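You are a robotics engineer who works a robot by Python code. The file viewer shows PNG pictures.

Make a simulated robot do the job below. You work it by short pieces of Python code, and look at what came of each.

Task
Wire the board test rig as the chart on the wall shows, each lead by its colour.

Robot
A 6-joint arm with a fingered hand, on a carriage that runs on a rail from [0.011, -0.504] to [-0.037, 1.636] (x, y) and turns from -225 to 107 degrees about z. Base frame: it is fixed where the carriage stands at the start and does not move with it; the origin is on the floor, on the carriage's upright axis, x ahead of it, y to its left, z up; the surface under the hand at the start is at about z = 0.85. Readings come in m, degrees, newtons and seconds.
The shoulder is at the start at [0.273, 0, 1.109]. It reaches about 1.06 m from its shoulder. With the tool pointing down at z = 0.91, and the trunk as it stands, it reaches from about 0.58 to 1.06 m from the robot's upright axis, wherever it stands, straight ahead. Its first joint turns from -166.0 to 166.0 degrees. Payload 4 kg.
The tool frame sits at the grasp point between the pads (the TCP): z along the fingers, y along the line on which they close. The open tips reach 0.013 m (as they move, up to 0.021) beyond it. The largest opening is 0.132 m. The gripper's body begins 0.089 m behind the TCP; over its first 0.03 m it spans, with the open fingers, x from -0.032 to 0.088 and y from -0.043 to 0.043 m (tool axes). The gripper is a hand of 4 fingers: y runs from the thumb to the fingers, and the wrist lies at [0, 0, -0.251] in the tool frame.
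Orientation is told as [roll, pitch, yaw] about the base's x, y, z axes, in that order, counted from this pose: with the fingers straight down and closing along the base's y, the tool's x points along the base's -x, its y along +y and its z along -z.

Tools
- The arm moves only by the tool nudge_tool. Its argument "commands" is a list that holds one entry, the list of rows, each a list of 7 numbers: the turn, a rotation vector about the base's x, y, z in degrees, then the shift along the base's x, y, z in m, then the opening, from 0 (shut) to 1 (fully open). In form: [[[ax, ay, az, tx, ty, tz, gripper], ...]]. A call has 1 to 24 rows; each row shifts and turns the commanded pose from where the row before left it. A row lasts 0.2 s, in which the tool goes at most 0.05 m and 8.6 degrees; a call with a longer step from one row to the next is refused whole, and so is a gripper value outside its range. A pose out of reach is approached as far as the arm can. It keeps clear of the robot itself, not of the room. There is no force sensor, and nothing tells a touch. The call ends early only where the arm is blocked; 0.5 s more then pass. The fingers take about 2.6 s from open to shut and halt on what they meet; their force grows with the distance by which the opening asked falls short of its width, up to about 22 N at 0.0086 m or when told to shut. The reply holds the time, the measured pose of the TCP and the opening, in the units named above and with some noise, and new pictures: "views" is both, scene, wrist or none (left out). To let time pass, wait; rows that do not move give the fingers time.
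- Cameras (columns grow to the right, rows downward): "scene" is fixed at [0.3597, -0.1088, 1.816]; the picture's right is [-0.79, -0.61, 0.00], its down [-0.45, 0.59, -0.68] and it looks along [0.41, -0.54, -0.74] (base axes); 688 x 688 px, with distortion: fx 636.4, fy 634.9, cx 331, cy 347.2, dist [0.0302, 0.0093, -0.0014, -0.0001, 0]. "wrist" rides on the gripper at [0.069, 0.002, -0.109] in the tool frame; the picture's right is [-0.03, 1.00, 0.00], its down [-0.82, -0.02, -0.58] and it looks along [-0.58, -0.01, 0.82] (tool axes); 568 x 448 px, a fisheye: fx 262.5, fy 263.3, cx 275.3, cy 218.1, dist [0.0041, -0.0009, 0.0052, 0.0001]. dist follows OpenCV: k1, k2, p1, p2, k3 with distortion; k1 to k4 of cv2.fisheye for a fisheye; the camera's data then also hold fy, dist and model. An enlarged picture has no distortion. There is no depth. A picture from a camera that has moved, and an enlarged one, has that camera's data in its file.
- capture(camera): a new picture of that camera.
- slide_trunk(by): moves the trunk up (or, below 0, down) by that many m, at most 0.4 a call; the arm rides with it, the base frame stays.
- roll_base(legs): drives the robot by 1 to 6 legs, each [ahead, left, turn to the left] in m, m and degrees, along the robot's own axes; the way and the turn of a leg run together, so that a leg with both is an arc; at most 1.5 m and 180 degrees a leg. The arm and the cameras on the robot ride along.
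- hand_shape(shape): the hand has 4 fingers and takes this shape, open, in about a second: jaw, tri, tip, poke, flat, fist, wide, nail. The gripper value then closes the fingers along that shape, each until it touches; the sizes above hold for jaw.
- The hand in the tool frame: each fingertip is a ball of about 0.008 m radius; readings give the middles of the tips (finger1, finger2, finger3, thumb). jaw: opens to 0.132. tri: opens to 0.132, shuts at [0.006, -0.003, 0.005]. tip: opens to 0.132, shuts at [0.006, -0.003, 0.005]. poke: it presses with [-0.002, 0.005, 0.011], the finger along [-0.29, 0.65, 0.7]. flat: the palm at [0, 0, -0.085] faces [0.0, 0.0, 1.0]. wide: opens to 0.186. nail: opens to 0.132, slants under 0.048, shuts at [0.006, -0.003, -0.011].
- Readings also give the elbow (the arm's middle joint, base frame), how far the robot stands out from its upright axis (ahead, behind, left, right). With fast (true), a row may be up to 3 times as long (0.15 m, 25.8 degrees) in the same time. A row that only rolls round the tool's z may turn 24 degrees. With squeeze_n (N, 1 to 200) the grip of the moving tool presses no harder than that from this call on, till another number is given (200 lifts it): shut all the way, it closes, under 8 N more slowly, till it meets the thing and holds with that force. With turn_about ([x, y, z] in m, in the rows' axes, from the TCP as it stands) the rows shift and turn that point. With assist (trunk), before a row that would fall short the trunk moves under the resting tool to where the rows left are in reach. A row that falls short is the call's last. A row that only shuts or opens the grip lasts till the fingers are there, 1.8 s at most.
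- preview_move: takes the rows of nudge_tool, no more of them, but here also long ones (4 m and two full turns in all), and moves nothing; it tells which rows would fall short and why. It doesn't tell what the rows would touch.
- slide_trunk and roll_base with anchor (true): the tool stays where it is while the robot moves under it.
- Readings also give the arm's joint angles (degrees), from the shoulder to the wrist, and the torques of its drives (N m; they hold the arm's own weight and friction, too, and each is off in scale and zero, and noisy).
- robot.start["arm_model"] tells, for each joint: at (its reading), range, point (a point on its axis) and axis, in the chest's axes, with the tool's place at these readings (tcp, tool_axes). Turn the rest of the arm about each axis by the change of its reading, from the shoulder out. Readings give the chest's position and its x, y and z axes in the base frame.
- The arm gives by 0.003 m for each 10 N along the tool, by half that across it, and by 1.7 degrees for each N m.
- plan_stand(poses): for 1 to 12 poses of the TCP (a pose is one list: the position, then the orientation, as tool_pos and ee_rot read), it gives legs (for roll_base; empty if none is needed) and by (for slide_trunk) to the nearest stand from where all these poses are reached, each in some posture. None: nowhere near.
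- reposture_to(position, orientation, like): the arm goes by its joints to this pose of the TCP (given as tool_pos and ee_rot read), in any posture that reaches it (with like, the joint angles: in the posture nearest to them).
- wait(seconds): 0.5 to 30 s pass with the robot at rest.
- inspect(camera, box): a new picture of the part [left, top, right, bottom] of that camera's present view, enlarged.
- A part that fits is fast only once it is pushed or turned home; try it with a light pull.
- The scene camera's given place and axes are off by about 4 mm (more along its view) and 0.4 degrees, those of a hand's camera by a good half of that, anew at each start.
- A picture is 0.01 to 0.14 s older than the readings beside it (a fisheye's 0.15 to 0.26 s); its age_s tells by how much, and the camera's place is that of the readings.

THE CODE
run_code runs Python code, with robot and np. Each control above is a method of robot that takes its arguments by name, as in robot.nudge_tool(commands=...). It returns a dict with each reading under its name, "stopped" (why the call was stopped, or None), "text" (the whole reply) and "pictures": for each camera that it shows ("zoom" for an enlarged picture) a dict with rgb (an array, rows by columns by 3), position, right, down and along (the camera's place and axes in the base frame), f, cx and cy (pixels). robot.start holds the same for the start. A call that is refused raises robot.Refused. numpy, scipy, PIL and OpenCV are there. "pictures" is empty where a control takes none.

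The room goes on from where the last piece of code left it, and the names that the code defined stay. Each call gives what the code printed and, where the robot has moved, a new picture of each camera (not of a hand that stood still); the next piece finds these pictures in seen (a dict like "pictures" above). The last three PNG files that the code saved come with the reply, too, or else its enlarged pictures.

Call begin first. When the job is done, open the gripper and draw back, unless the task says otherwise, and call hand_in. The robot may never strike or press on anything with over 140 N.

Request:
begin()

```text
The code runs in /workdir/runs/start0.
time: 0.0
tool_pos: [0.6929, -0.2835, 1.1866]
ee_rot: [0.1, 0.0, 0.0]
grip_width: 0.132
shape: jaw
fingertips: [[0.0184, 0.0738, 0.0054], [-0.0174, 0.074, 0.0051], [-0.0184, -0.0743, 0.0046], [0.0175, -0.0739, 0.0051]]
joint angles: [34.0, 13.2, 0.0, 94.3, 0.0, 72.4, -124.0]
joint torques: [-1.03, -18.47, -1.72, -9.31, -0.08, -0.26, -0.02]
elbow: [0.3857, -0.0758, 1.514]
trunk travel left (down, up): [-0.425, 0.203]
robot x, y, heading: [-0.0008, 0.0003, 0.2]
stands out: [0.749, 0.3, 1.869, 0.737]
chest position: [0.2728, -0.0003, 1.1098]
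chest axes: [[1.0, 0.0, 0.0], [0.0, 1.0, 0.0], [0.0, 0.0, 1.0]]
at 0 s; pictures: scene, wrist
```

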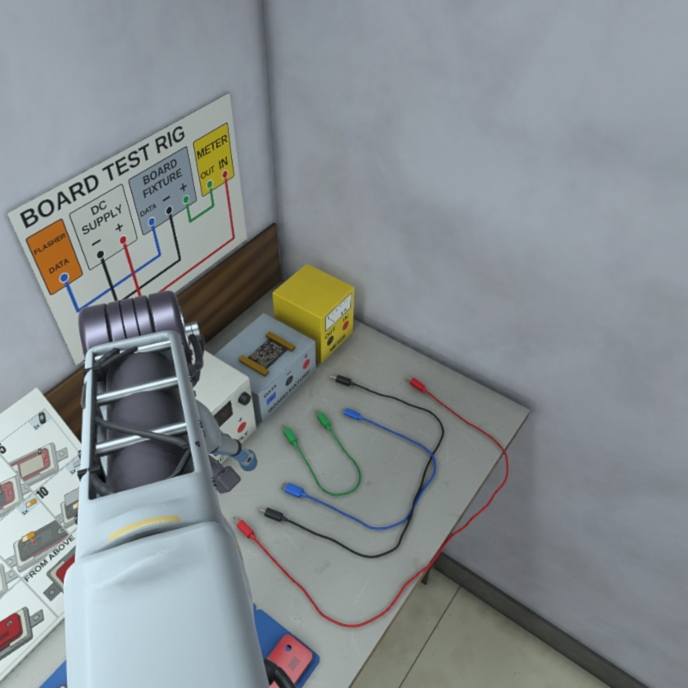

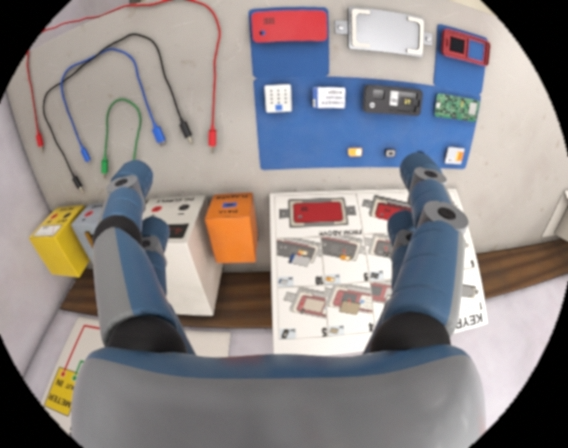

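```python
import json
s=robot.start
print(s.keys())
print(s['arm_model'])
for k,v in s['pictures'].items():
    print(k,{a:b for a,b in v.items() if a!='rgb'})
from PIL import Image
r=robot.inspect(camera='scene',box=[0,80,290,370]); Image.fromarray(r['pictures']['zoom']['rgb']).save('a.png')
print({a:b for a,b in r['pictures']['zoom'].items() if a!='rgb'}, r['pictures']['zoom']['rgb'].shape)
r=robot.inspect(camera='scene',box=[190,250,390,450]); Image.fromarray(r['pictures']['zoom']['rgb']).save('b.png')
r=robot.inspect(camera='scene',box=[220,350,520,650]); Image.fromarray(r['pictures']['zoom']['rgb']).save('c.png')
```

```text
dict_keys(['stopped', 'text', 'time', 'tool_pos', 'ee_rot', 'grip_width', 'shape', 'fingertips', 'joint angles', 'joint torques', 'elbow', 'trunk travel left (down, up)', 'robot x, y, heading', 'stands out', 'chest position', 'chest axes', 'pictures', 'arm_model'])
{'at': [34.0, 13.21, 0.0, 94.34, -0.01, 72.45, -124.0], 'range': [[-164.0, 164.0], [-84.0, 118.0], [0.0, 0.0], [2.0, 147.0], [-164.0, 164.0], [-115.0, 115.0], [-172.0, 172.0]], 'point': [[0.0, 0.0, -0.1625], [0.0, 0.0, 0.0], [0.0241, -0.0163, 0.1238], [0.1126, -0.076, 0.4036], [0.2178, -0.1469, 0.4055], [0.4199, -0.2832, 0.3284], [0.4199, -0.2832, 0.2584]], 'axis': [[0.0, 0.0, -1.0], [0.5592, 0.829, 0.0], [0.0, 0.0, 0.0], [0.5592, 0.829, 0.0], [0.7904, -0.5332, -0.3016], [0.5592, 0.829, -0.0001], [0.0, -0.0001, -1.0]], 'slides': [False, False, False, False, False, False, False], 'tcp': [0.4198, -0.2832, 0.0771], 'tool_axes': [[-1.0, 0.0001, 0.0], [0.0001, 1.0, -0.0001], [0.0, -0.0001, -1.0]]}
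scene {'position': array([ 0.3597, -0.1088,  1.816 ]), 'right': array([-0.7931, -0.6091,  0.    ]), 'down': array([-0.4494,  0.5852, -0.675 ]), 'along': array([ 0.4111, -0.5354, -0.7378]), 'f': 636.4, 'cx': 331.0, 'cy': 347.2, 'fy': 634.9, 'dist': array([ 0.0302,  0.0093, -0.0014, -0.0001,  0.    ]), 'model': 'radial', 'age_s': 0.081}
wrist {'position': array([ 0.6259, -0.2819,  1.2957]), 'right': array([ 0.0267,  0.9997, -0.0012]), 'down': array([ 0.8152, -0.0211,  0.5788]), 'along': array([ 0.5786, -0.0164, -0.8155]), 'f': 262.5, 'cx': 275.3, 'cy': 218.1, 'fy': 263.3, 'dist': array([ 0.0041, -0.0009,  0.0052,  0.0001]), 'model': 'fisheye', 'age_s': 0.191}
{'position': array([ 0.3597, -0.1088,  1.816 ]), 'right': array([-0.7931, -0.6091,  0.    ]), 'down': array([-0.4494,  0.5852, -0.675 ]), 'along': array([ 0.4111, -0.5354, -0.7378]), 'f': 1516.3, 'cx': 783.2, 'cy': 633.3, 'age_s': 0.081} (688, 688, 3)
at 0 s; pictures: a.png, b.png, c.png
```

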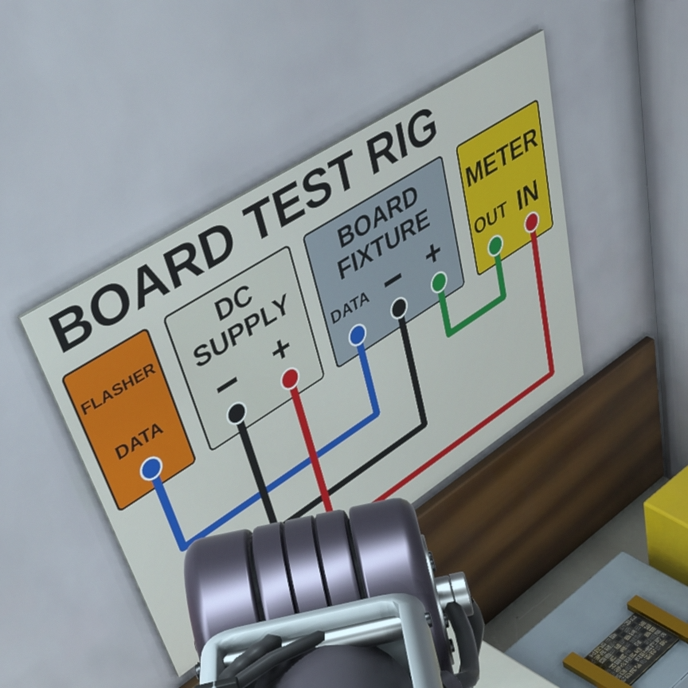

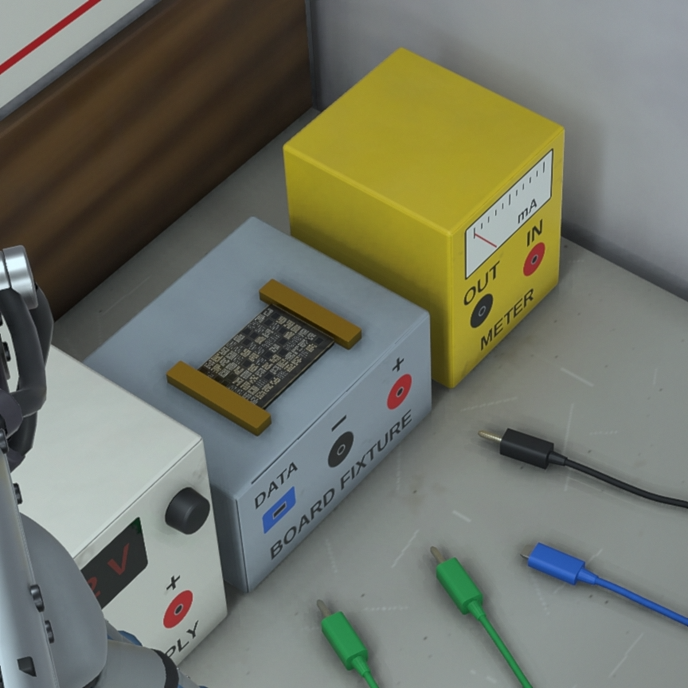

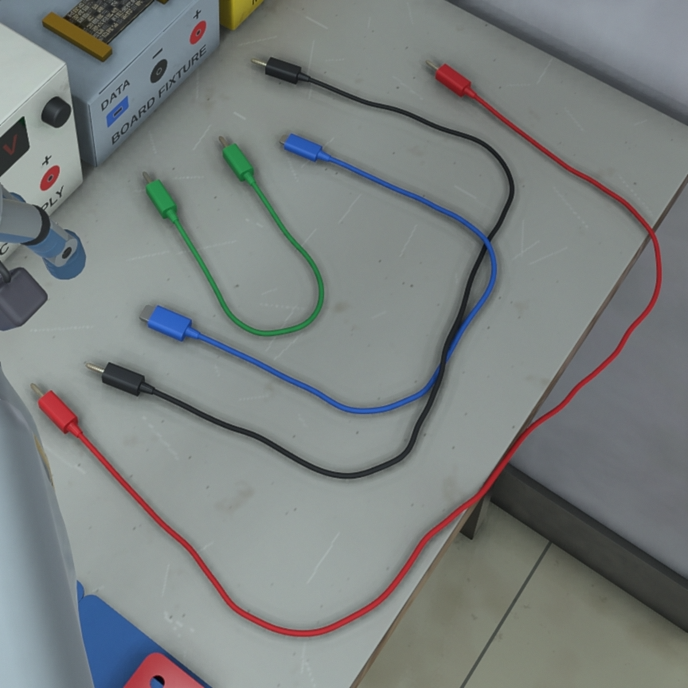

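```python
import cv2
from scipy.spatial.transform import Rotation as Rot
np.set_printoptions(precision=4,suppress=True,linewidth=160)
def Kof(p): return np.array([[p['f'],0,p['cx']],[0,p.get('fy',p['f']),p['cy']],[0,0,1.]])
def camR(p):
    M=np.array([p['right'],p['down'],p['along']],float).T
    U,S,Vt=np.linalg.svd(M); return U@Vt
def ray(p,uv):
    uv=np.array(uv,float).reshape(1,1,2); K=Kof(p); m=p.get('model')
    if m=='fisheye':
        x=(uv[0,0,0]-p['cx'])/p['f']; y=(uv[0,0,1]-p['cy'])/p['fy']; td=np.hypot(x,y); t=td; k=p['dist']
        for _ in range(20): t=td/(1+k[0]*t**2+k[1]*t**4+k[2]*t**6+k[3]*t**8)
        d=np.array([np.sin(t)*x/max(td,1e-9),np.sin(t)*y/max(td,1e-9),np.cos(t)])
    elif m=='radial':
        n=cv2.undistortPoints(uv,K,np.array(p['dist'],float))[0,0]; d=np.array([n[0],n[1],1])
    else: d=np.array([(uv[0,0,0]-K[0,2])/K[0,0],(uv[0,0,1]-K[1,2])/K[1,1],1])
    d=camR(p)@d; return np.array(p['position'],float),d/np.linalg.norm(d)
def proj(p,X):
    X=np.array(X,float).reshape(-1,3); c=(X-np.array(p['position']))@camR(p); K=Kof(p); m=p.get('model')
    if m=='fisheye':
        r=np.hypot(c[:,0],c[:,1]); t=np.arctan2(r,c[:,2]); k=p['dist']; td=t*(1+k[0]*t**2+k[1]*t**4+k[2]*t**6+k[3]*t**8)
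        uv=np.c_[K[0,0]*td*c[:,0]/np.maximum(r,1e-9)+K[0,2],K[1,1]*td*c[:,1]/np.maximum(r,1e-9)+K[1,2]]
    elif m=='radial':
        uv=cv2.projectPoints(c,np.zeros(3),np.zeros(3),K,np.array(p['dist'],float))[0][:,0]
    else: uv=np.c_[K[0,0]*c[:,0]/c[:,2]+K[0,2],K[1,1]*c[:,1]/c[:,2]+K[1,2]]
    return uv if len(uv)>1 else uv[0]
def onz(p,uv,z):
    o,d=ray(p,uv); return o+d*(z-o[2])/d[2]
def onplane(p,uv,P,n):
    o,d=ray(p,uv); n=np.array(n,float); return o+d*((np.array(P)-o)@n)/(d@n)
def tri(obs):
    A=np.zeros((3,3));b=np.zeros(3);rs=[ray(p,uv) for p,uv in obs]
    for o,d in rs:
        M=np.eye(3)-np.outer(d,d);A+=M;b+=M@o
    X=np.linalg.solve(A,b)
    return X,np.array([np.linalg.norm(np.cross(X-o,d)) for o,d in rs])
S0=robot.start['pictures']['scene'];W0=robot.start['pictures']['wrist']
for n,a,b in [('redL',(245,527),(212,137)),('blkL',(273,514),(186,129)),('bluL',(293,490),(159,134)),('blkR',(343,380),(77,180)),('redR',(417,385),(40,138)),('bluR',(351,413),(86,154)),('grnR',(324,420),(105,166))]:
    print(n,onz(S0,a,0.857),tri([(S0,a),(W0,b)]))
for n,a in [('meter bl',(322,363)),('fix bl',(261,421)),('fix br',(316,372)),('corner',(530,409)),('edge',(350,686))]:
    print(n,onz(S0,a,0.85))
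for n,a in [('fl',(211,196)),('fr',(252,196))]:
    print(n,onz(W0,a,0.85))
Image.fromarray(W0['rgb']).resize((1136,896),Image.LANCZOS).save('a.png')
```

```text
redL [ 0.7635 -0.406   0.857 ] (array([ 0.7444, -0.3878,  0.905 ]), array([0.0035, 0.0035]))
blkL [ 0.7427 -0.4509  0.857 ] (array([ 0.7417, -0.4468,  0.8575]), array([0.0038, 0.0038]))
bluL [ 0.745 -0.505  0.857] (array([ 0.7529, -0.5123,  0.8325]), array([0.003, 0.003]))
blkR [ 0.8226 -0.75    0.857 ] (array([ 0.8318, -0.7649,  0.8335]), array([0.0019, 0.0019]))
redR [ 0.7014 -0.8272  0.857 ] (array([ 0.7058, -0.8383,  0.8408]), array([0.0014, 0.0014]))
bluR [ 0.7629 -0.6951  0.857 ] (array([ 0.7723, -0.7104,  0.8301]), array([0.0019, 0.0019]))
grnR [ 0.793  -0.6518  0.857 ] (array([ 0.8104, -0.6737,  0.8183]), array([0.0001, 0.0001]))
meter bl [ 0.886  -0.7645  0.85  ]
fix bl [ 0.8876 -0.5826  0.85  ]
fix br [ 0.8808 -0.7385  0.85  ]
corner [ 0.5042 -0.9124  0.85  ]
edge [ 0.4915 -0.3234  0.85  ]
fl [ 0.8846 -0.4185  0.85  ]
fr [ 0.8876 -0.3354  0.85  ]
at 0 s; pictures: a.png
```

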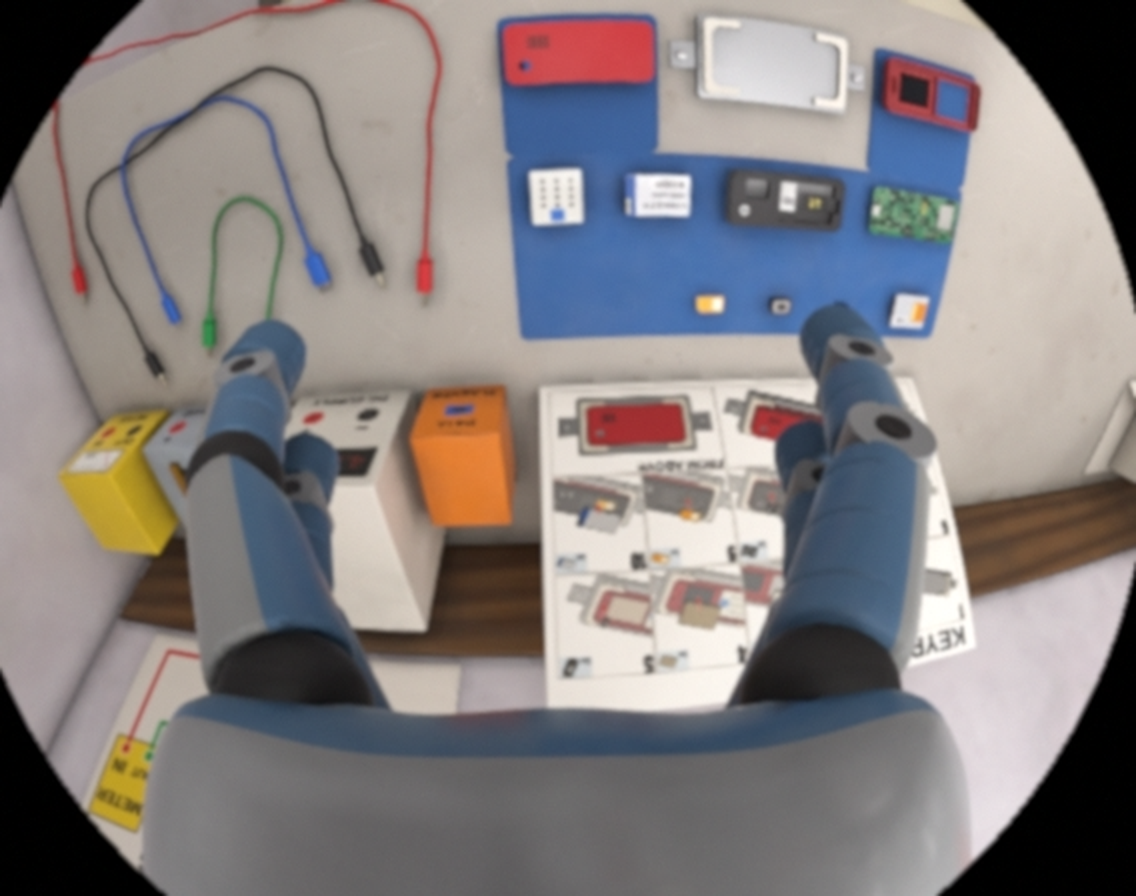

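```python
r=robot.roll_base(legs=[[0.0,-0.45,0]],anchor=True)
print(r['text'])
```

```text
time: 9.6
tool_pos: [0.6904, -0.2755, 1.1864]
ee_rot: [0.0, 0.0, 0.6]
grip_width: 0.132
shape: jaw
fingertips: [[0.0184, 0.0738, 0.0054], [-0.0174, 0.074, 0.0051], [-0.0184, -0.0743, 0.0046], [0.0175, -0.0739, 0.0051]]
joint angles: [-22.1, 4.7, 0.0, 105.2, 0.0, 70.0, -67.9]
joint torques: [-1.45, -15.01, -1.78, -8.8, -0.03, -0.15, 0.07]
elbow: [0.3511, -0.4161, 1.5288]
trunk travel left (down, up): [-0.425, 0.203]
robot x, y, heading: [0.0105, -0.4477, 0.6]
stands out: [0.736, 0.3, 2.316, 0.287]
chest position: [0.2829, -0.446, 1.1095]
chest axes: [[0.9999, 0.0118, 0.0], [-0.0118, 0.9999, 0.0], [0.0, 0.0, 1.0]]
at 10 s; pictures: scene, wrist
```

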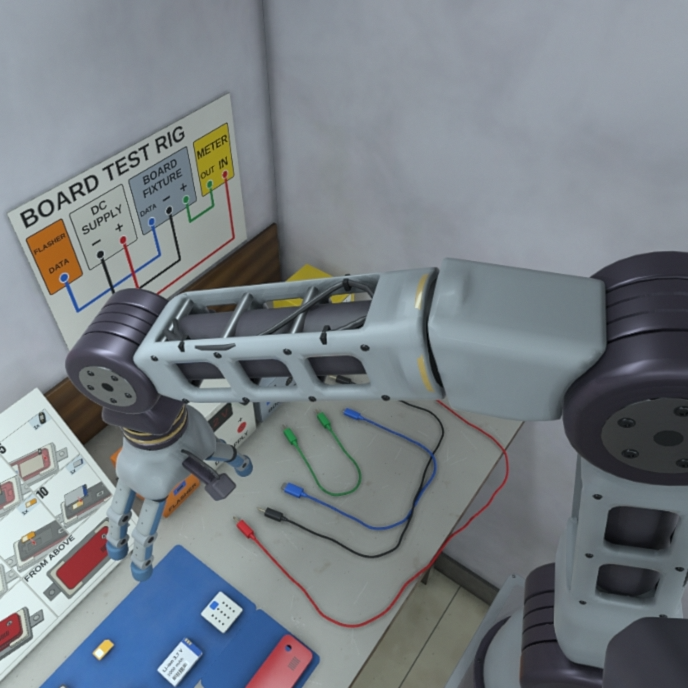

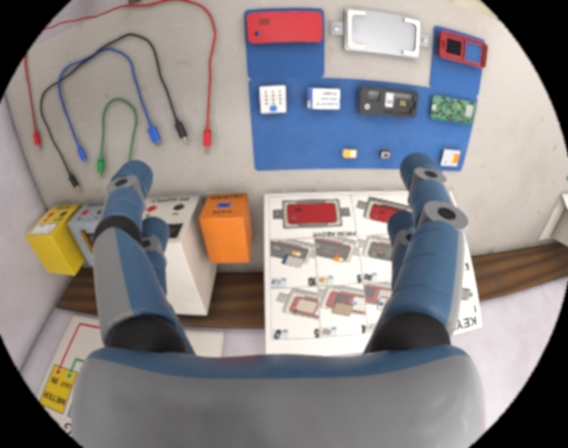

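```python
R0=np.diag([-1.,1,-1])
def Rof(rpy): return Rot.from_euler('xyz',rpy,degrees=True).as_matrix()@R0
def rpyof(R): return Rot.from_matrix(R@R0.T).as_euler('xyz',degrees=True)
ST={'r':r,'g':1.0}
def upd(r):
    if 'tool_pos' in r: ST['r']=r
    if r.get('stopped'): print('STOPPED:',r['stopped'])
    return r
def pose(r=None):
    r=r or ST['r']; return np.array(r['tool_pos'],float),Rof(r['ee_rot'])
def show(r=None):
    r=r or ST['r']; print('t',r['time'],'p',r['tool_pos'],'rpy',r['ee_rot'],'w',r['grip_width'],'q',r['joint angles'])
def rows_for(dp,rv,g,step=0.025,astep=5):
    n=max(1,int(np.ceil(max(np.linalg.norm(dp)/step,np.linalg.norm(rv)/astep)-1e-9)))
    return [list(map(float,np.r_[np.array(rv)/n,np.array(dp)/n,g]))]*n
def send(rows,**k):
    for i in range(0,len(rows),24):
        r=upd(robot.nudge_tool(commands=[rows[i:i+24]],**k))
        if r.get('stopped'): break
    return r
def rel(dp=(0,0,0),rv=(0,0,0),g=None,step=0.025,astep=5,**k):
    if g is not None: ST['g']=g
    return send(rows_for(dp,rv,ST['g'],step,astep),**k)
def goto(p=None,rpy=None,R=None,g=None,step=0.025,astep=5,**k):
    p0,Rc=pose()
    if rpy is not None: R=Rof(rpy)
    rv=np.zeros(3) if R is None else Rot.from_matrix(R@Rc.T).as_rotvec(degrees=True)
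    dp=np.zeros(3) if p is None else np.array(p)-p0
    return rel(dp,rv,g,step,astep,**k)
def cap(c): 
    r=robot.capture(camera=c); return r['pictures'][c]
def zoom(c,box,fn=None):
    r=robot.inspect(camera=c,box=[int(round(b)) for b in box]); p=r['pictures']['zoom']
    if fn: Image.fromarray(p['rgb']).save(fn)
    return p
def save(p,fn,s=1):
    im=p['rgb'] if isinstance(p,dict) else p
    if s!=1: im=cv2.resize(im,None,fx=s,fy=s,interpolation=cv2.INTER_CUBIC)
    Image.fromarray(im).save(fn)
goto([0.70,-0.56,1.12],[0,0,1.3]); show()
zoom('scene',[0,150,260,410],'a.png')
for sh in ['tri','tip','nail','jaw']:
    r=upd(robot.hand_shape(shape=sh)); print(sh,'open',r['fingertips'],r['grip_width'])
    r=rel(g=0.2); r=rel(g=0.2); print('  0.2',r['fingertips'],r['grip_width'])
    if sh=='tip': save(cap('wrist'),'b.png',2); zoom('scene',[200,300,420,520],'c.png')
    r=rel(g=1.0)
print(r['text'])
```

```text
t 12.3 p [0.6993, -0.5603, 1.1207] rpy [0.3, -0.1, 1.1] w 0.132 q [16.3, 6.3, 0.0, 113.9, 0.5, 59.9, -107.1]
tri open [[0.0184, 0.0738, 0.0054], [-0.0174, 0.074, 0.0051], [-0.0184, -0.0743, 0.0046], [0.0175, -0.0739, 0.0051]] 0.132
  0.2 [[0.0178, 0.021, 0.0054], [-0.0177, 0.021, 0.0052], [-0.0179, -0.0212, 0.005], [0.0177, -0.0211, 0.0055]] 0.0252
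tip open [[0.0176, 0.0725, 0.0048], [-0.0182, 0.073, 0.0049], [-0.0183, -0.0729, 0.0043], [0.0183, -0.0743, 0.0046]] 0.1302
  0.2 [[0.0169, 0.0214, 0.0048], [-0.0185, 0.0216, 0.004], [-0.0179, -0.0211, 0.0058], [0.0173, -0.0213, 0.0057]] 0.0258
nail open [[0.0168, 0.0739, 0.0045], [-0.0177, 0.0736, 0.0055], [-0.0182, -0.0742, 0.0047], [0.0175, -0.075, 0.0054]] 0.1321
  0.2 [[0.0183, 0.0213, -0.0103], [-0.0177, 0.0216, -0.0108], [-0.018, -0.0218, -0.0114], [0.0183, -0.0208, -0.0109]] 0.0256
jaw open [[0.0184, 0.0738, 0.0051], [-0.0179, 0.0741, 0.0062], [-0.0175, -0.0741, 0.0058], [0.0185, -0.0739, 0.0056]] 0.132
  0.2 [[0.0175, 0.0212, 0.0053], [-0.0181, 0.0205, 0.0051], [-0.0176, -0.0211, 0.0052], [0.0185, -0.0208, 0.0049]] 0.0261
time: 37.0
tool_pos: [0.699, -0.5599, 1.1207]
ee_rot: [0.3, 0.0, 1.2]
grip_width: 0.1319
shape: jaw
fingertips: [[0.0179, 0.0737, 0.005], [-0.018, 0.0745, 0.0051], [-0.0179, -0.0743, 0.0045], [0.0177, -0.0742, 0.005]]
joint angles: [16.2, 6.3, 0.0, 114.0, 0.3, 59.8, -106.8]
joint torques: [-0.86, -15.04, -1.78, -8.77, -0.04, -0.22, 0.03]
elbow: [0.3654, -0.467, 1.5266]
joints allow a turn about the tool's z of: [280.0, -60.0]
trunk travel left (down, up): [-0.425, 0.203]
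robot x, y, heading: [0.0105, -0.4478, 0.6]
stands out: [0.742, 0.3, 2.316, 0.287]
chest position: [0.283, -0.4461, 1.1095]
chest axes: [[0.9999, 0.0118, 0.0], [-0.0118, 0.9999, 0.0], [0.0, 0.0, 1.0]]
at 37 s; pictures: scene, wrist, a.png, b.png, c.png
```

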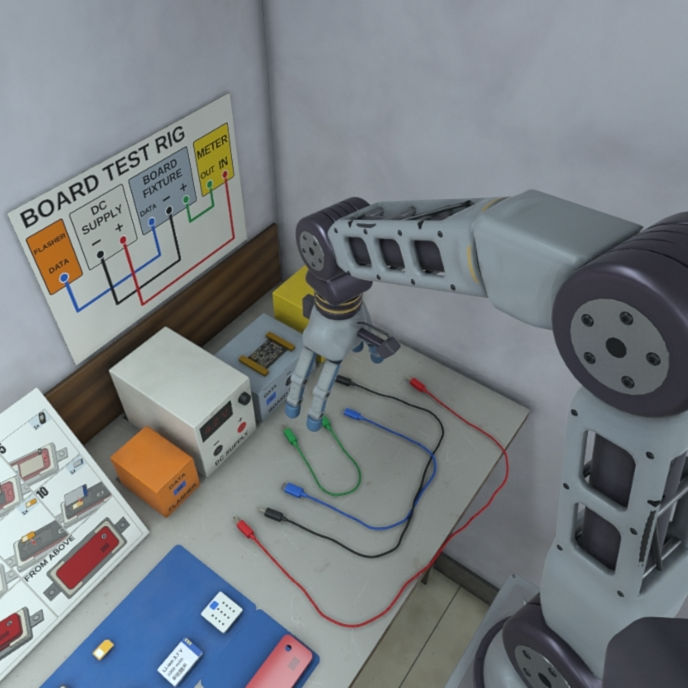

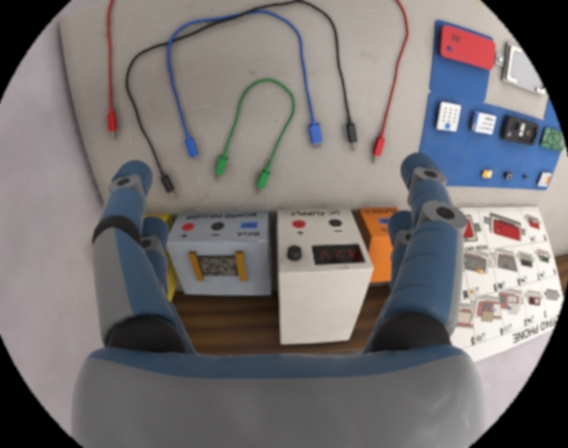

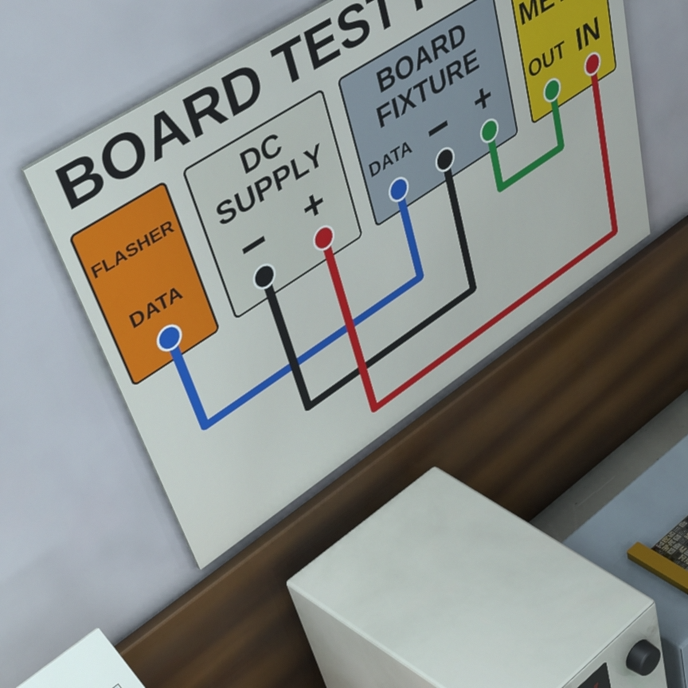

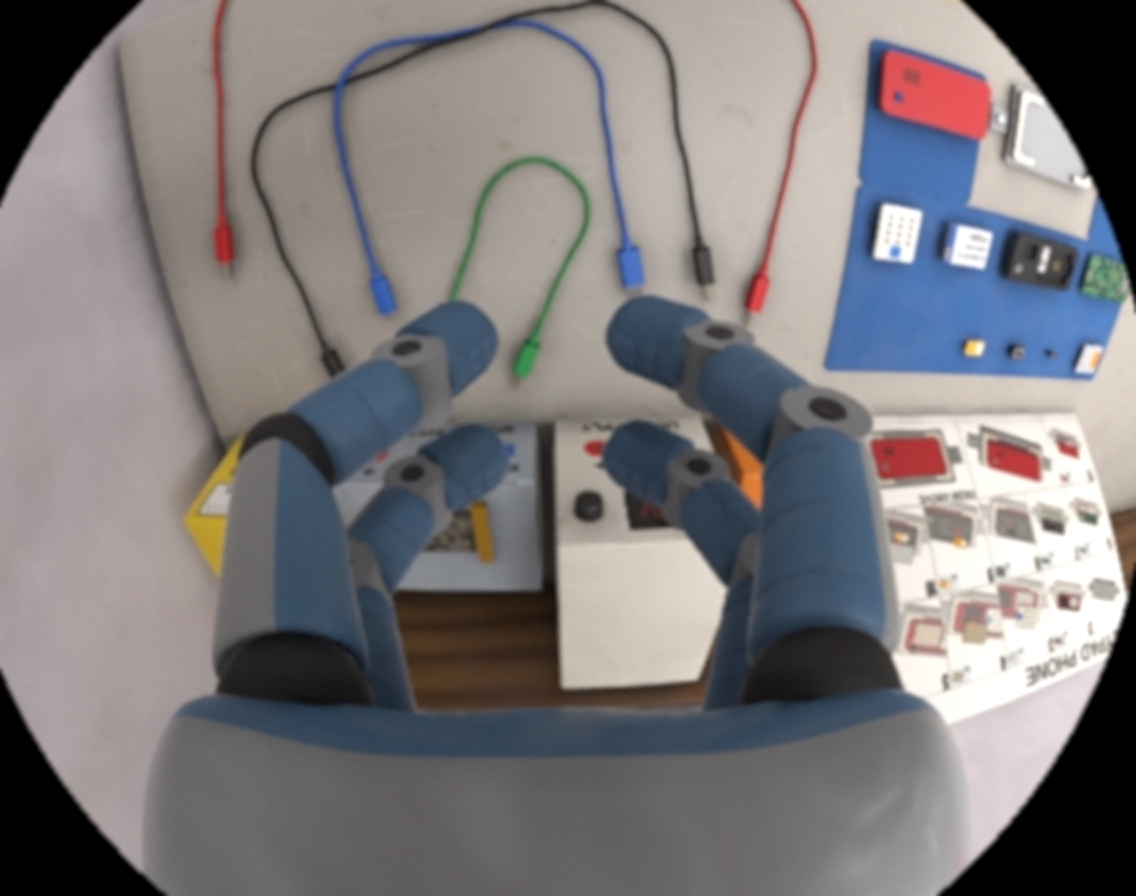

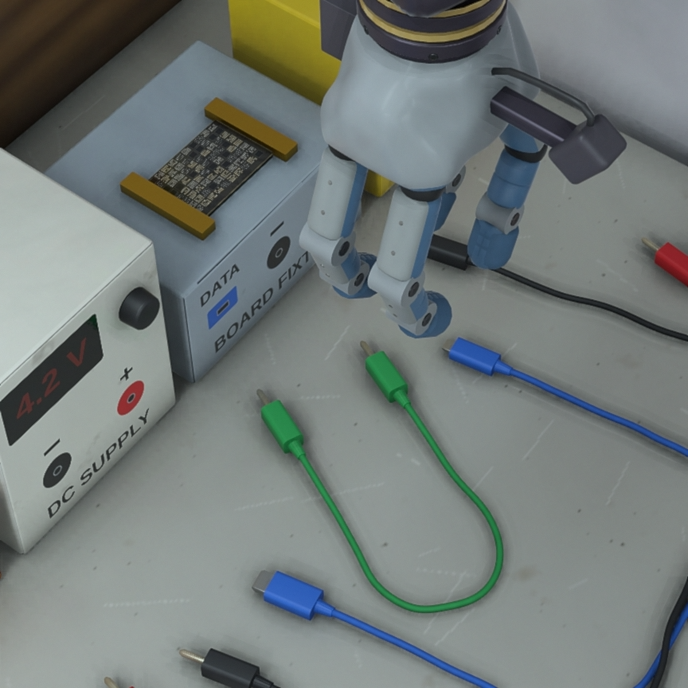

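```python
def avgpose(n=6):
    P=[];E=[]
    for i in range(n):
        r=robot.nudge_tool(commands=[[[0,0,0,0,0,0,ST['g']]]]); P.append(r['tool_pos']);E.append(r['ee_rot'])
    ST['r']=r
    return np.array(P),np.array(E)
r=goto([0.77,-0.45,0.97],[0,-15,1.3]); show()
P,E=avgpose(8); print(P,E)
r=robot.capture(camera='wrist'); print(r.keys(), r['text'])
W=r['pictures']['wrist']; save(W,'a.png',2)
print({a:b for a,b in W.items() if a!='rgb'})
uv=proj(W,[0.885,-0.45,0.88]); print(uv)
Z=zoom('wrist',[uv[0]-100,uv[1]-80,uv[0]+100,uv[1]+80],'b.png')
print({a:b for a,b in Z.items() if a!='rgb'},Z['rgb'].shape)
```

```text
t 39.1 p [0.772, -0.4486, 0.9701] rpy [-0.6, -15.0, 1.4] w 0.1319 q [1.0, 18.8, 0.0, 126.0, -0.4, 20.1, -91.2]
[[ 0.772  -0.4487  0.9699]
 [ 0.7719 -0.4488  0.9699]
 [ 0.7719 -0.4488  0.97  ]
 [ 0.7719 -0.4488  0.97  ]
 [ 0.7719 -0.4488  0.97  ]
 [ 0.7719 -0.4488  0.9699]
 [ 0.7719 -0.4488  0.97  ]
 [ 0.7719 -0.4488  0.9699]] [[ -0.5 -15.    1.4]
 [ -0.5 -15.    1.4]
 [ -0.5 -15.    1.4]
 [ -0.5 -15.    1.4]
 [ -0.5 -15.    1.4]
 [ -0.5 -15.    1.4]
 [ -0.5 -15.    1.4]
 [ -0.5 -15.    1.4]]
dict_keys(['stopped', 'text', 'taken', 'pictures']) taken
{'position': array([ 0.6775, -0.4484,  1.0585]), 'right': array([ 0.0022,  1.    , -0.0024]), 'down': array([0.6389, 0.0004, 0.7692]), 'along': array([ 0.7692, -0.0032, -0.6389]), 'f': 262.5, 'cx': 275.3, 'cy': 218.1, 'fy': 263.3, 'dist': array([ 0.0041, -0.0009,  0.0052,  0.0001]), 'model': 'fisheye', 'age_s': 0.194}
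[274.6107 213.5486]
{'position': array([ 0.6775, -0.4484,  1.0585]), 'right': array([ 0.0022,  1.    , -0.0024]), 'down': array([0.6389, 0.0004, 0.7692]), 'along': array([ 0.7692, -0.0032, -0.6389]), 'f': 683.9, 'cx': 284.8, 'cy': 296.2, 'age_s': 0.194} (568, 568, 3)
at 42 s; pictures: scene, wrist, a.png, b.png
```

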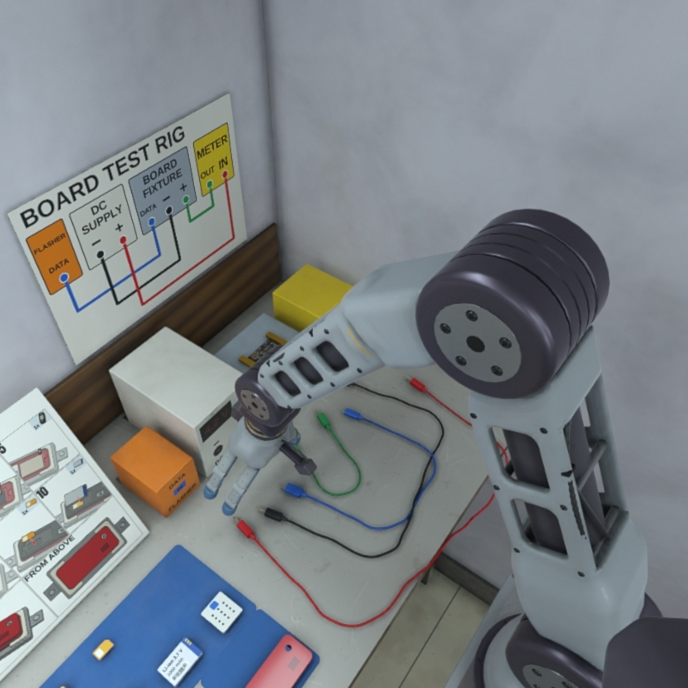

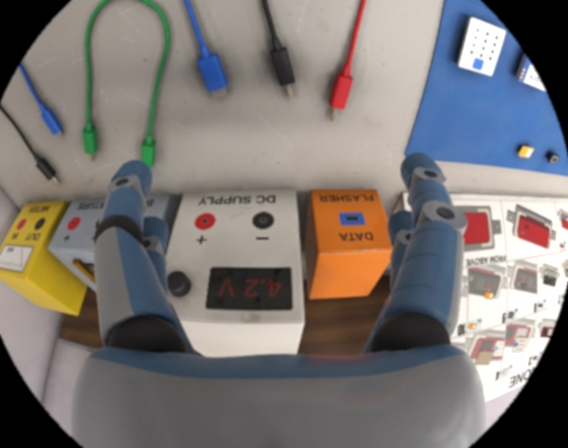

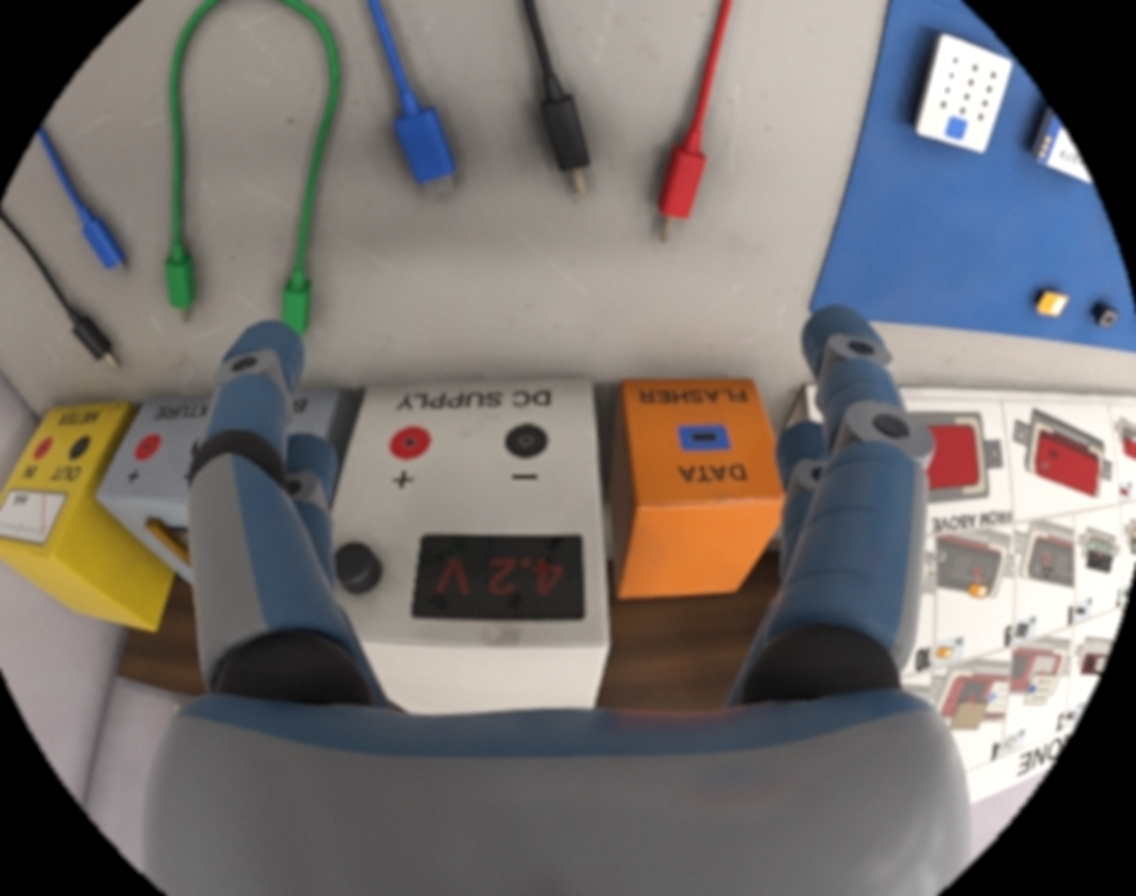

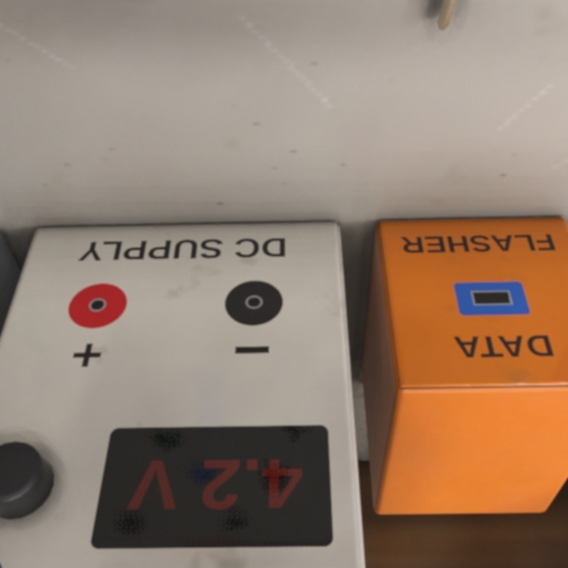

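```python
SK={}
for n,uv in dict(FL=(704,437),SM=(526,440),SP=(409,442),FP=(147,447),MO=(79,447),MI=(43,448)).items():
    SK[n]=onplane(W,np.array(uv)/2-0.25,[0.885,-0.5,0],[1,0.0224,0]); print(n,SK[n])
S1=seen['scene']
for n,uv in dict(FL=(180,489),SM=(219,451),SP=(242,427),FD=(271,398),FM=(289,381),FP=(306,364),MO=(330,341),MI=(345,326)).items():
    print(n,onplane(S1,uv,[0.885,-0.5,0],[1,0.0224,0]))
print(tri([(W,(352,218)),(S1,(180,489))]),tri([(W,(21.3,223.8)),(S0,(345,326))]))
```

```text
FL [ 0.8821 -0.3697  0.8887]
SM [ 0.8841 -0.462   0.889 ]
SP [ 0.8855 -0.5237  0.8893]
FP [ 0.8897 -0.7108  0.891 ]
MO [ 0.8915 -0.7894  0.8906]
MI [ 0.8926 -0.8409  0.8913]
FL [ 0.8824 -0.3822  0.8849]
SM [ 0.8844 -0.4748  0.8832]
SP [ 0.8858 -0.5346  0.8863]
FD [ 0.8876 -0.6146  0.887 ]
FM [ 0.8887 -0.6673  0.8846]
FP [ 0.8899 -0.7198  0.885 ]
MO [ 0.8917 -0.7983  0.8826]
MI [ 0.8928 -0.8502  0.8829]
(array([ 0.8711, -0.3757,  0.9004]), array([0.0027, 0.0027])) (array([ 0.8914, -0.8438,  0.8901]), array([0.0027, 0.0027]))
at 42 s; pictures: none, as the robot has not moved
```

```python
SK['FD']=np.array([0.8875,-0.605,0.890]); SK['FM']=np.array([0.8886,-0.658,0.890])
VIEWS=[]
def zat(W,X,half=48,cam='wrist',fn=None):
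    uv=proj(W,X); H,Wd=W['rgb'].shape[:2]
    u=np.clip(uv[0],half,Wd-half); v=np.clip(uv[1],half,H-half)
    return zoom(cam,[u-half,v-half,u+half,v+half],fn)
def survey(tag):
    robot.wait(seconds=0.5); r=upd(robot.wait(seconds=0.5))
    W=cap('wrist'); v={'tag':tag,'W':W,'r':r,'Z':{}}
    for n,X in SK.items():
        uv=proj(W,X)
        if 60<uv[0]<500 and 50<uv[1]<330 and not (90<uv[0]<172 and uv[1]>150) and not (380<uv[0]<470 and uv[1]>145):
            v['Z'][n]=zat(W,X)
    VIEWS.append(v); print(tag,r['tool_pos'],r['ee_rot'],list(v['Z']))
    return v
survey(0)
for i,(p,e) in enumerate([([0.80,-0.42,0.92],[0,-10,1.3]),([0.80,-0.50,0.92],[0,0,1.3]),([0.80,-0.60,0.92],[0,-10,1.3]),([0.80,-0.68,0.92],[0,0,1.3]),([0.80,-0.78,0.92],[0,-10,1.3])]):
    goto(p,e); survey(i+1)
ims=[cv2.resize(z['rgb'],(284,284)) for v in VIEWS for z in v['Z'].values()]
def mosaic(ims,nc=5):
    ims=list(ims)
    while len(ims)%nc: ims.append(np.zeros_like(ims[0]))
    return np.vstack([np.hstack(ims[i:i+nc]) for i in range(0,len(ims),nc)])
save(mosaic(ims),'a.png')
print({a:b for a,b in VIEWS[-1]['Z']['MI'].items() if a!='rgb'})
print({a:b for a,b in VIEWS[-1]['W'].items() if a!='rgb'})
```

```text
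0 [0.7719, -0.4488, 0.97] [-0.5, -15.0, 1.4] ['FL', 'SM', 'SP', 'FP']
1 [0.7997, -0.4213, 0.9193] [-0.2, -10.2, 1.2] ['FL', 'SM', 'FD']
2 [0.8024, -0.5015, 0.9184] [0.4, 0.2, 1.3] ['SM', 'SP', 'FP']
3 [0.798, -0.5964, 0.9237] [-0.2, -9.9, 1.5] ['FL', 'SP', 'MO', 'FD', 'FM']
4 [0.7998, -0.6826, 0.917] [0.0, -0.4, 1.4] ['SM', 'FP', 'FD', 'FM']
5 [0.7993, -0.7811, 0.9206] [0.1, -9.6, 1.3] ['FP', 'MO', 'MI']
{'position': array([ 0.714 , -0.78  ,  1.0162]), 'right': array([0.0031, 1.    , 0.0062]), 'down': array([ 0.7085, -0.0065,  0.7057]), 'along': array([ 0.7057,  0.0022, -0.7085]), 'f': 1338.0, 'cx': 691.8, 'cy': 20.7, 'age_s': 0.185}
{'position': array([ 0.714 , -0.78  ,  1.0162]), 'right': array([0.0031, 1.    , 0.0062]), 'down': array([ 0.7085, -0.0065,  0.7057]), 'along': array([ 0.7057,  0.0022, -0.7085]), 'f': 262.5, 'cx': 275.3, 'cy': 218.1, 'fy': 263.3, 'dist': array([ 0.0041, -0.0009,  0.0052,  0.0001]), 'model': 'fisheye', 'age_s': 0.185}
at 53 s; pictures: scene, wrist, a.png
```

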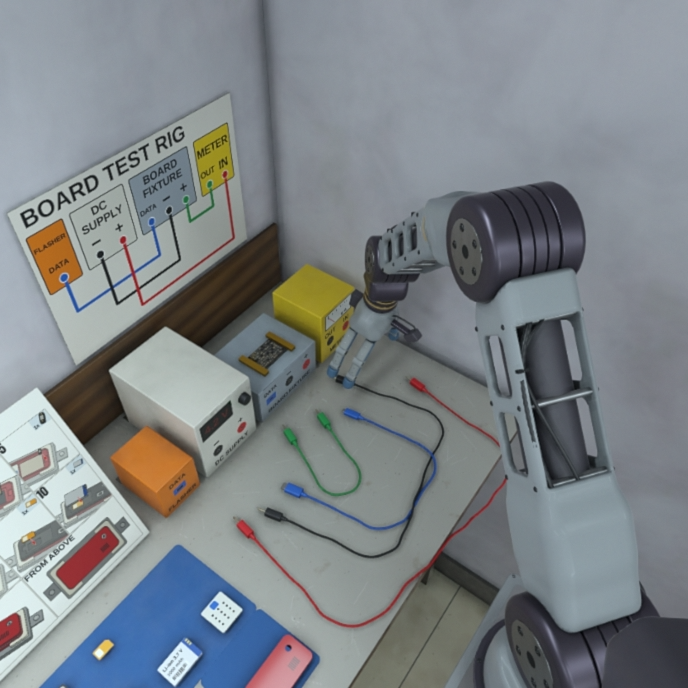

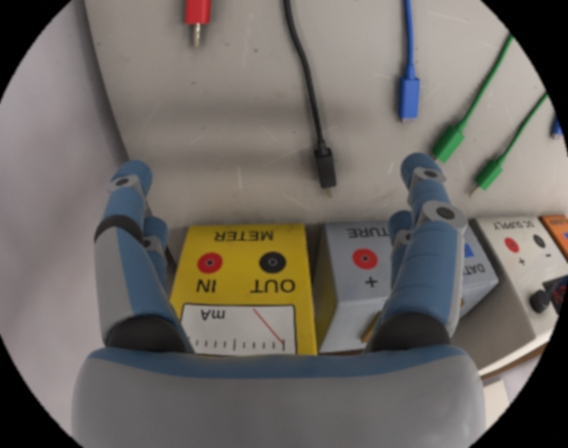

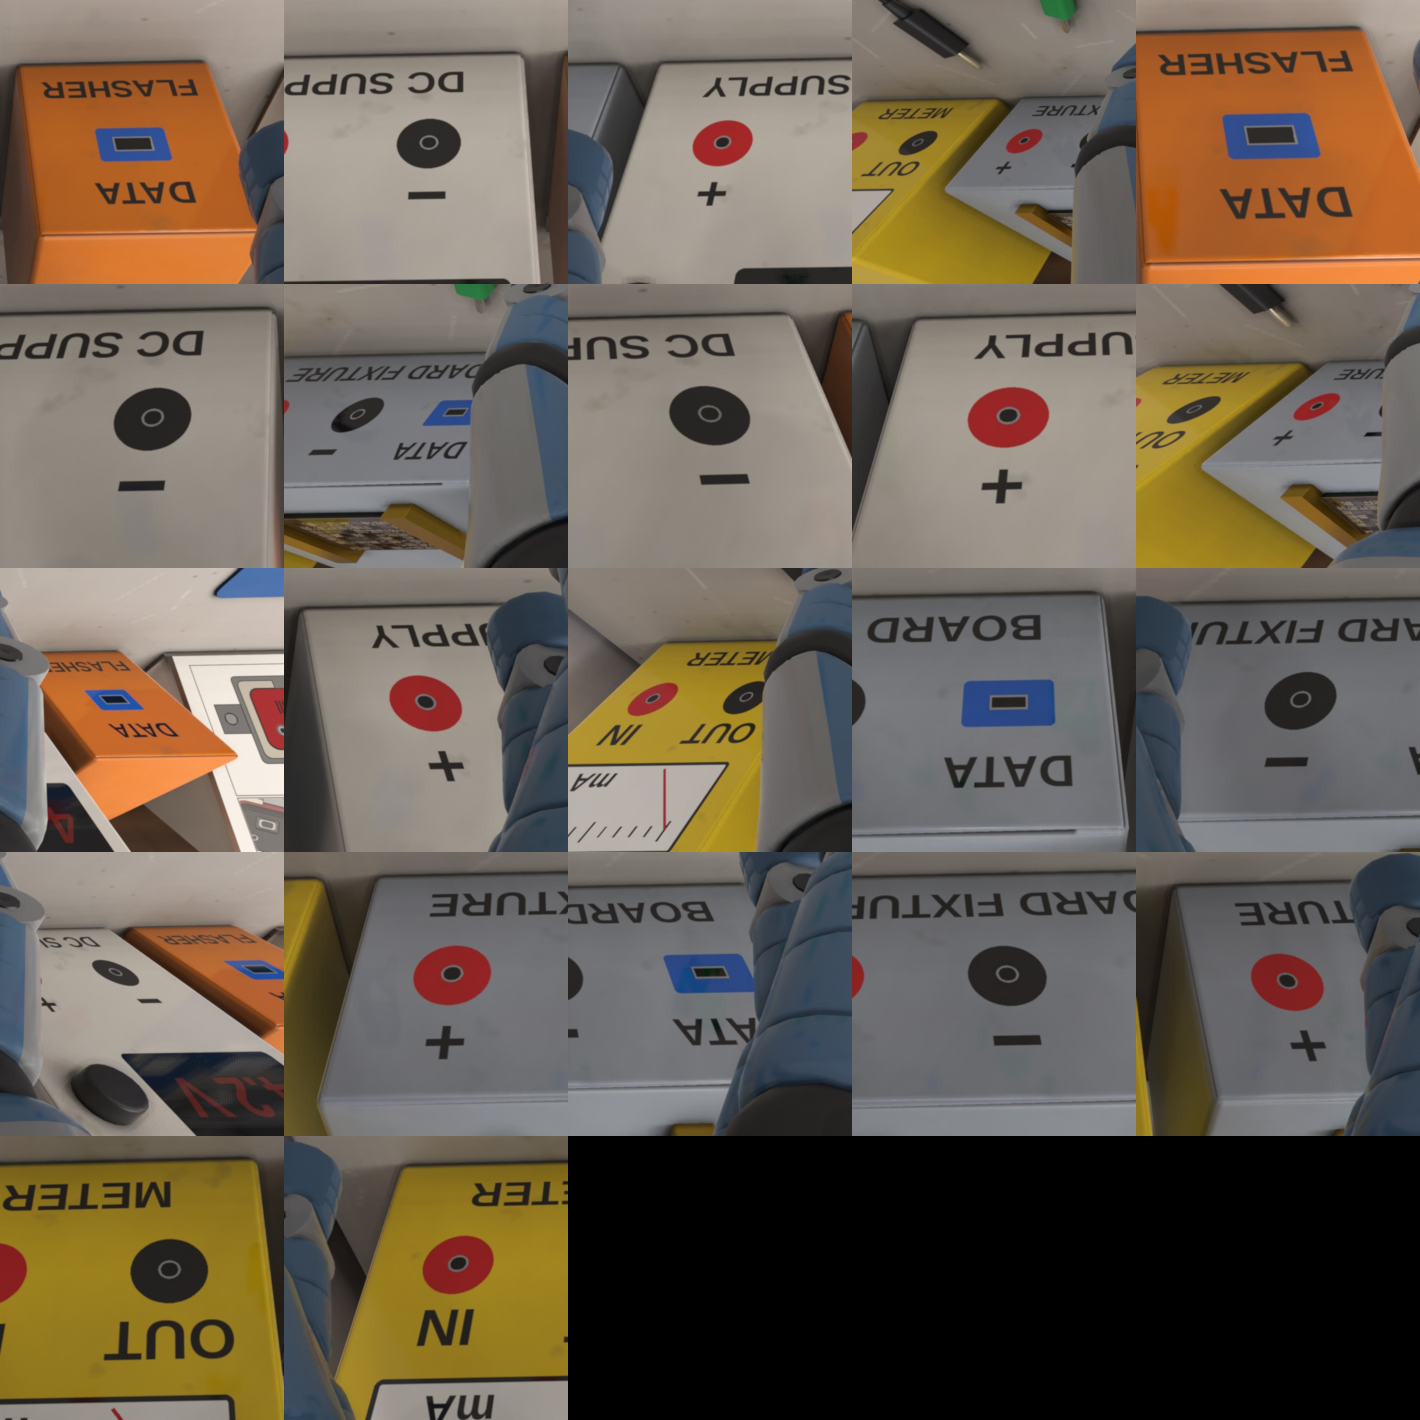

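```python
from scipy.optimize import least_squares
from scipy import ndimage as ndi
YAW=np.radians(1.29); NX=np.array([np.cos(YAW),np.sin(YAW),0]); NY=np.array([-np.sin(YAW),np.cos(YAW),0]); NZ=np.array([0,0,1.])
def rect(p,C,ex,ey,hw,hh,res=1e-4):
    xs=np.arange(-round(hw/res),round(hw/res)+1)*res; ys=np.arange(-round(hh/res),round(hh/res)+1)*res
    G=np.array(C)+xs[None,:,None]*np.array(ex)+ys[:,None,None]*np.array(ey)
    uv=proj(p,G.reshape(-1,3)).reshape(len(ys),len(xs),2).astype(np.float32)
    return cv2.remap(p['rgb'],uv[...,0],uv[...,1],cv2.INTER_CUBIC)
def refine_socket(p,uv,X,kind):
    C=onplane(p,uv,X,NX)
    for it in range(2):
        im=rect(p,C,-NY,-NZ,0.02,0.016).astype(float); h,w=im.shape[:2]
        yy,xx=np.mgrid[:h,:w]; dx=(xx-w//2)*0.1; dy=(yy-h//2)*0.1; rr=np.hypot(dx,dy)
        if kind=='ban':
            fg=np.median(im[(rr>4.5)&(rr<7)],0); bg=np.median(im[(rr>12.5)&(rr<14)],0); reg=rr<13.5
        else:
            fg=np.median(im[(abs(dy)>4.8)&(abs(dy)<5.8)&(abs(dx)<8)],0); bg=np.median(im[(abs(dy)>11)&(abs(dy)<13)&(abs(dx)<14)],0); reg=(abs(dy)<12)&(abs(dx)<17)
        a=((im-bg)@(fg-bg))/((fg-bg)@(fg-bg))
        m=ndi.binary_fill_holes((a>0.5)&reg); l,n=ndi.label(m); m=l==l[h//2,w//2]
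        cy,cx=ndi.center_of_mass(m); C=C-NY*(cx-w//2)*1e-4-NZ*(cy-h//2)*1e-4
    return proj(p,C),(np.ptp(xx[m])*0.1,np.ptp(yy[m])*0.1),im.astype(np.uint8)
picks=[(133,143),(429,142),(722,142),(1024,140),(1271,135),(152,417),(456,412),(709,414),(1008,415),(1316,406),(114,699),(425,702),(745,697),(1008,701),(1300,699),(116,972),(451,973),(709,972),(1007,974),(1287,981),(169,1269),(458,1264)]
OBS=[];k=0;ims=[]
for vi,v in enumerate(VIEWS):
    for n,z in v['Z'].items():
        uv=(np.array(picks[k])-np.array([k%5,k//5])*284)*2+0.5;k+=1
        if (vi,n) in [(3,'MO'),(1,'FD')]: continue
        uv2,sz,im=refine_socket(z,uv,SK[n],'usb' if n in('FL','FD') else 'ban')
        OBS.append((vi,n,z,uv2)); ims.append(cv2.resize(im,(280,224)))
        print(vi,n,uv2-uv,sz,onplane(z,uv2,SK[n],NX))
save(mosaic(ims),'a.png')
```

```text
0 FL [-1.2464  1.3136] (np.float64(26.8), np.float64(16.6)) [ 0.8821 -0.3693  0.8895]
0 SM [-1.3527  0.846 ] (np.float64(22.400000000000002), np.float64(22.400000000000002)) [ 0.8841 -0.4614  0.8899]
0 SP [0.6119 0.3747] (np.float64(22.6), np.float64(22.400000000000002)) [ 0.8855 -0.5226  0.8903]
0 FP [0.2289 0.6023] (np.float64(22.3), np.float64(22.3)) [ 0.8897 -0.7098  0.8912]
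1 FL [-2.6193  0.0382] (np.float64(27.0), np.float64(16.8)) [ 0.8821 -0.3684  0.8888]
1 SM [0.3477 1.1521] (np.float64(22.8), np.float64(22.8)) [ 0.8841 -0.4615  0.8892]
2 SM [-0.246  -0.3691] (np.float64(22.6), np.float64(22.6)) [ 0.8841 -0.4597  0.889 ]
2 SP [0.0688 1.1874] (np.float64(22.700000000000003), np.float64(22.6)) [ 0.8855 -0.5211  0.8894]
2 FP [ 1.929  -0.5118] (np.float64(22.200000000000003), np.float64(22.200000000000003)) [ 0.8897 -0.7084  0.8904]
3 FL [-1.8283  0.4229] (np.float64(26.700000000000003), np.float64(16.400000000000002)) [ 0.882  -0.3658  0.8887]
3 SP [-0.2615 -0.2509] (np.float64(22.700000000000003), np.float64(22.6)) [ 0.8854 -0.5196  0.8893]
3 FD [0.1842 2.4367] (np.float64(26.8), np.float64(16.400000000000002)) [ 0.8874 -0.6016  0.8895]
3 FM [0.3932 0.6425] (np.float64(22.5), np.float64(22.5)) [ 0.8885 -0.6549  0.8897]
4 SM [-3.1901 -0.3553] (np.float64(22.6), np.float64(22.700000000000003)) [ 0.8839 -0.4532  0.8861]
4 FP [1.7057 1.1623] (np.float64(22.8), np.float64(22.6)) [ 0.8896 -0.7057  0.8874]
4 FD [17.9009  4.4521] (np.float64(32.0), np.float64(22.5)) [ 0.8873 -0.5957  0.8876]
4 FM [-0.8668  0.1337] (np.float64(22.8), np.float64(22.8)) [ 0.8885 -0.6522  0.8871]
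5 FP [-1.0914 -0.5084] (np.float64(22.8), np.float64(22.6)) [ 0.8895 -0.703   0.8897]
5 MO [-0.4217  0.8837] (np.float64(22.5), np.float64(22.6)) [ 0.8913 -0.7818  0.8899]
5 MI [-0.4241 -1.24  ] (np.float64(22.400000000000002), np.float64(22.400000000000002)) [ 0.8925 -0.8351  0.89  ]
at 53 s; pictures: a.png
```

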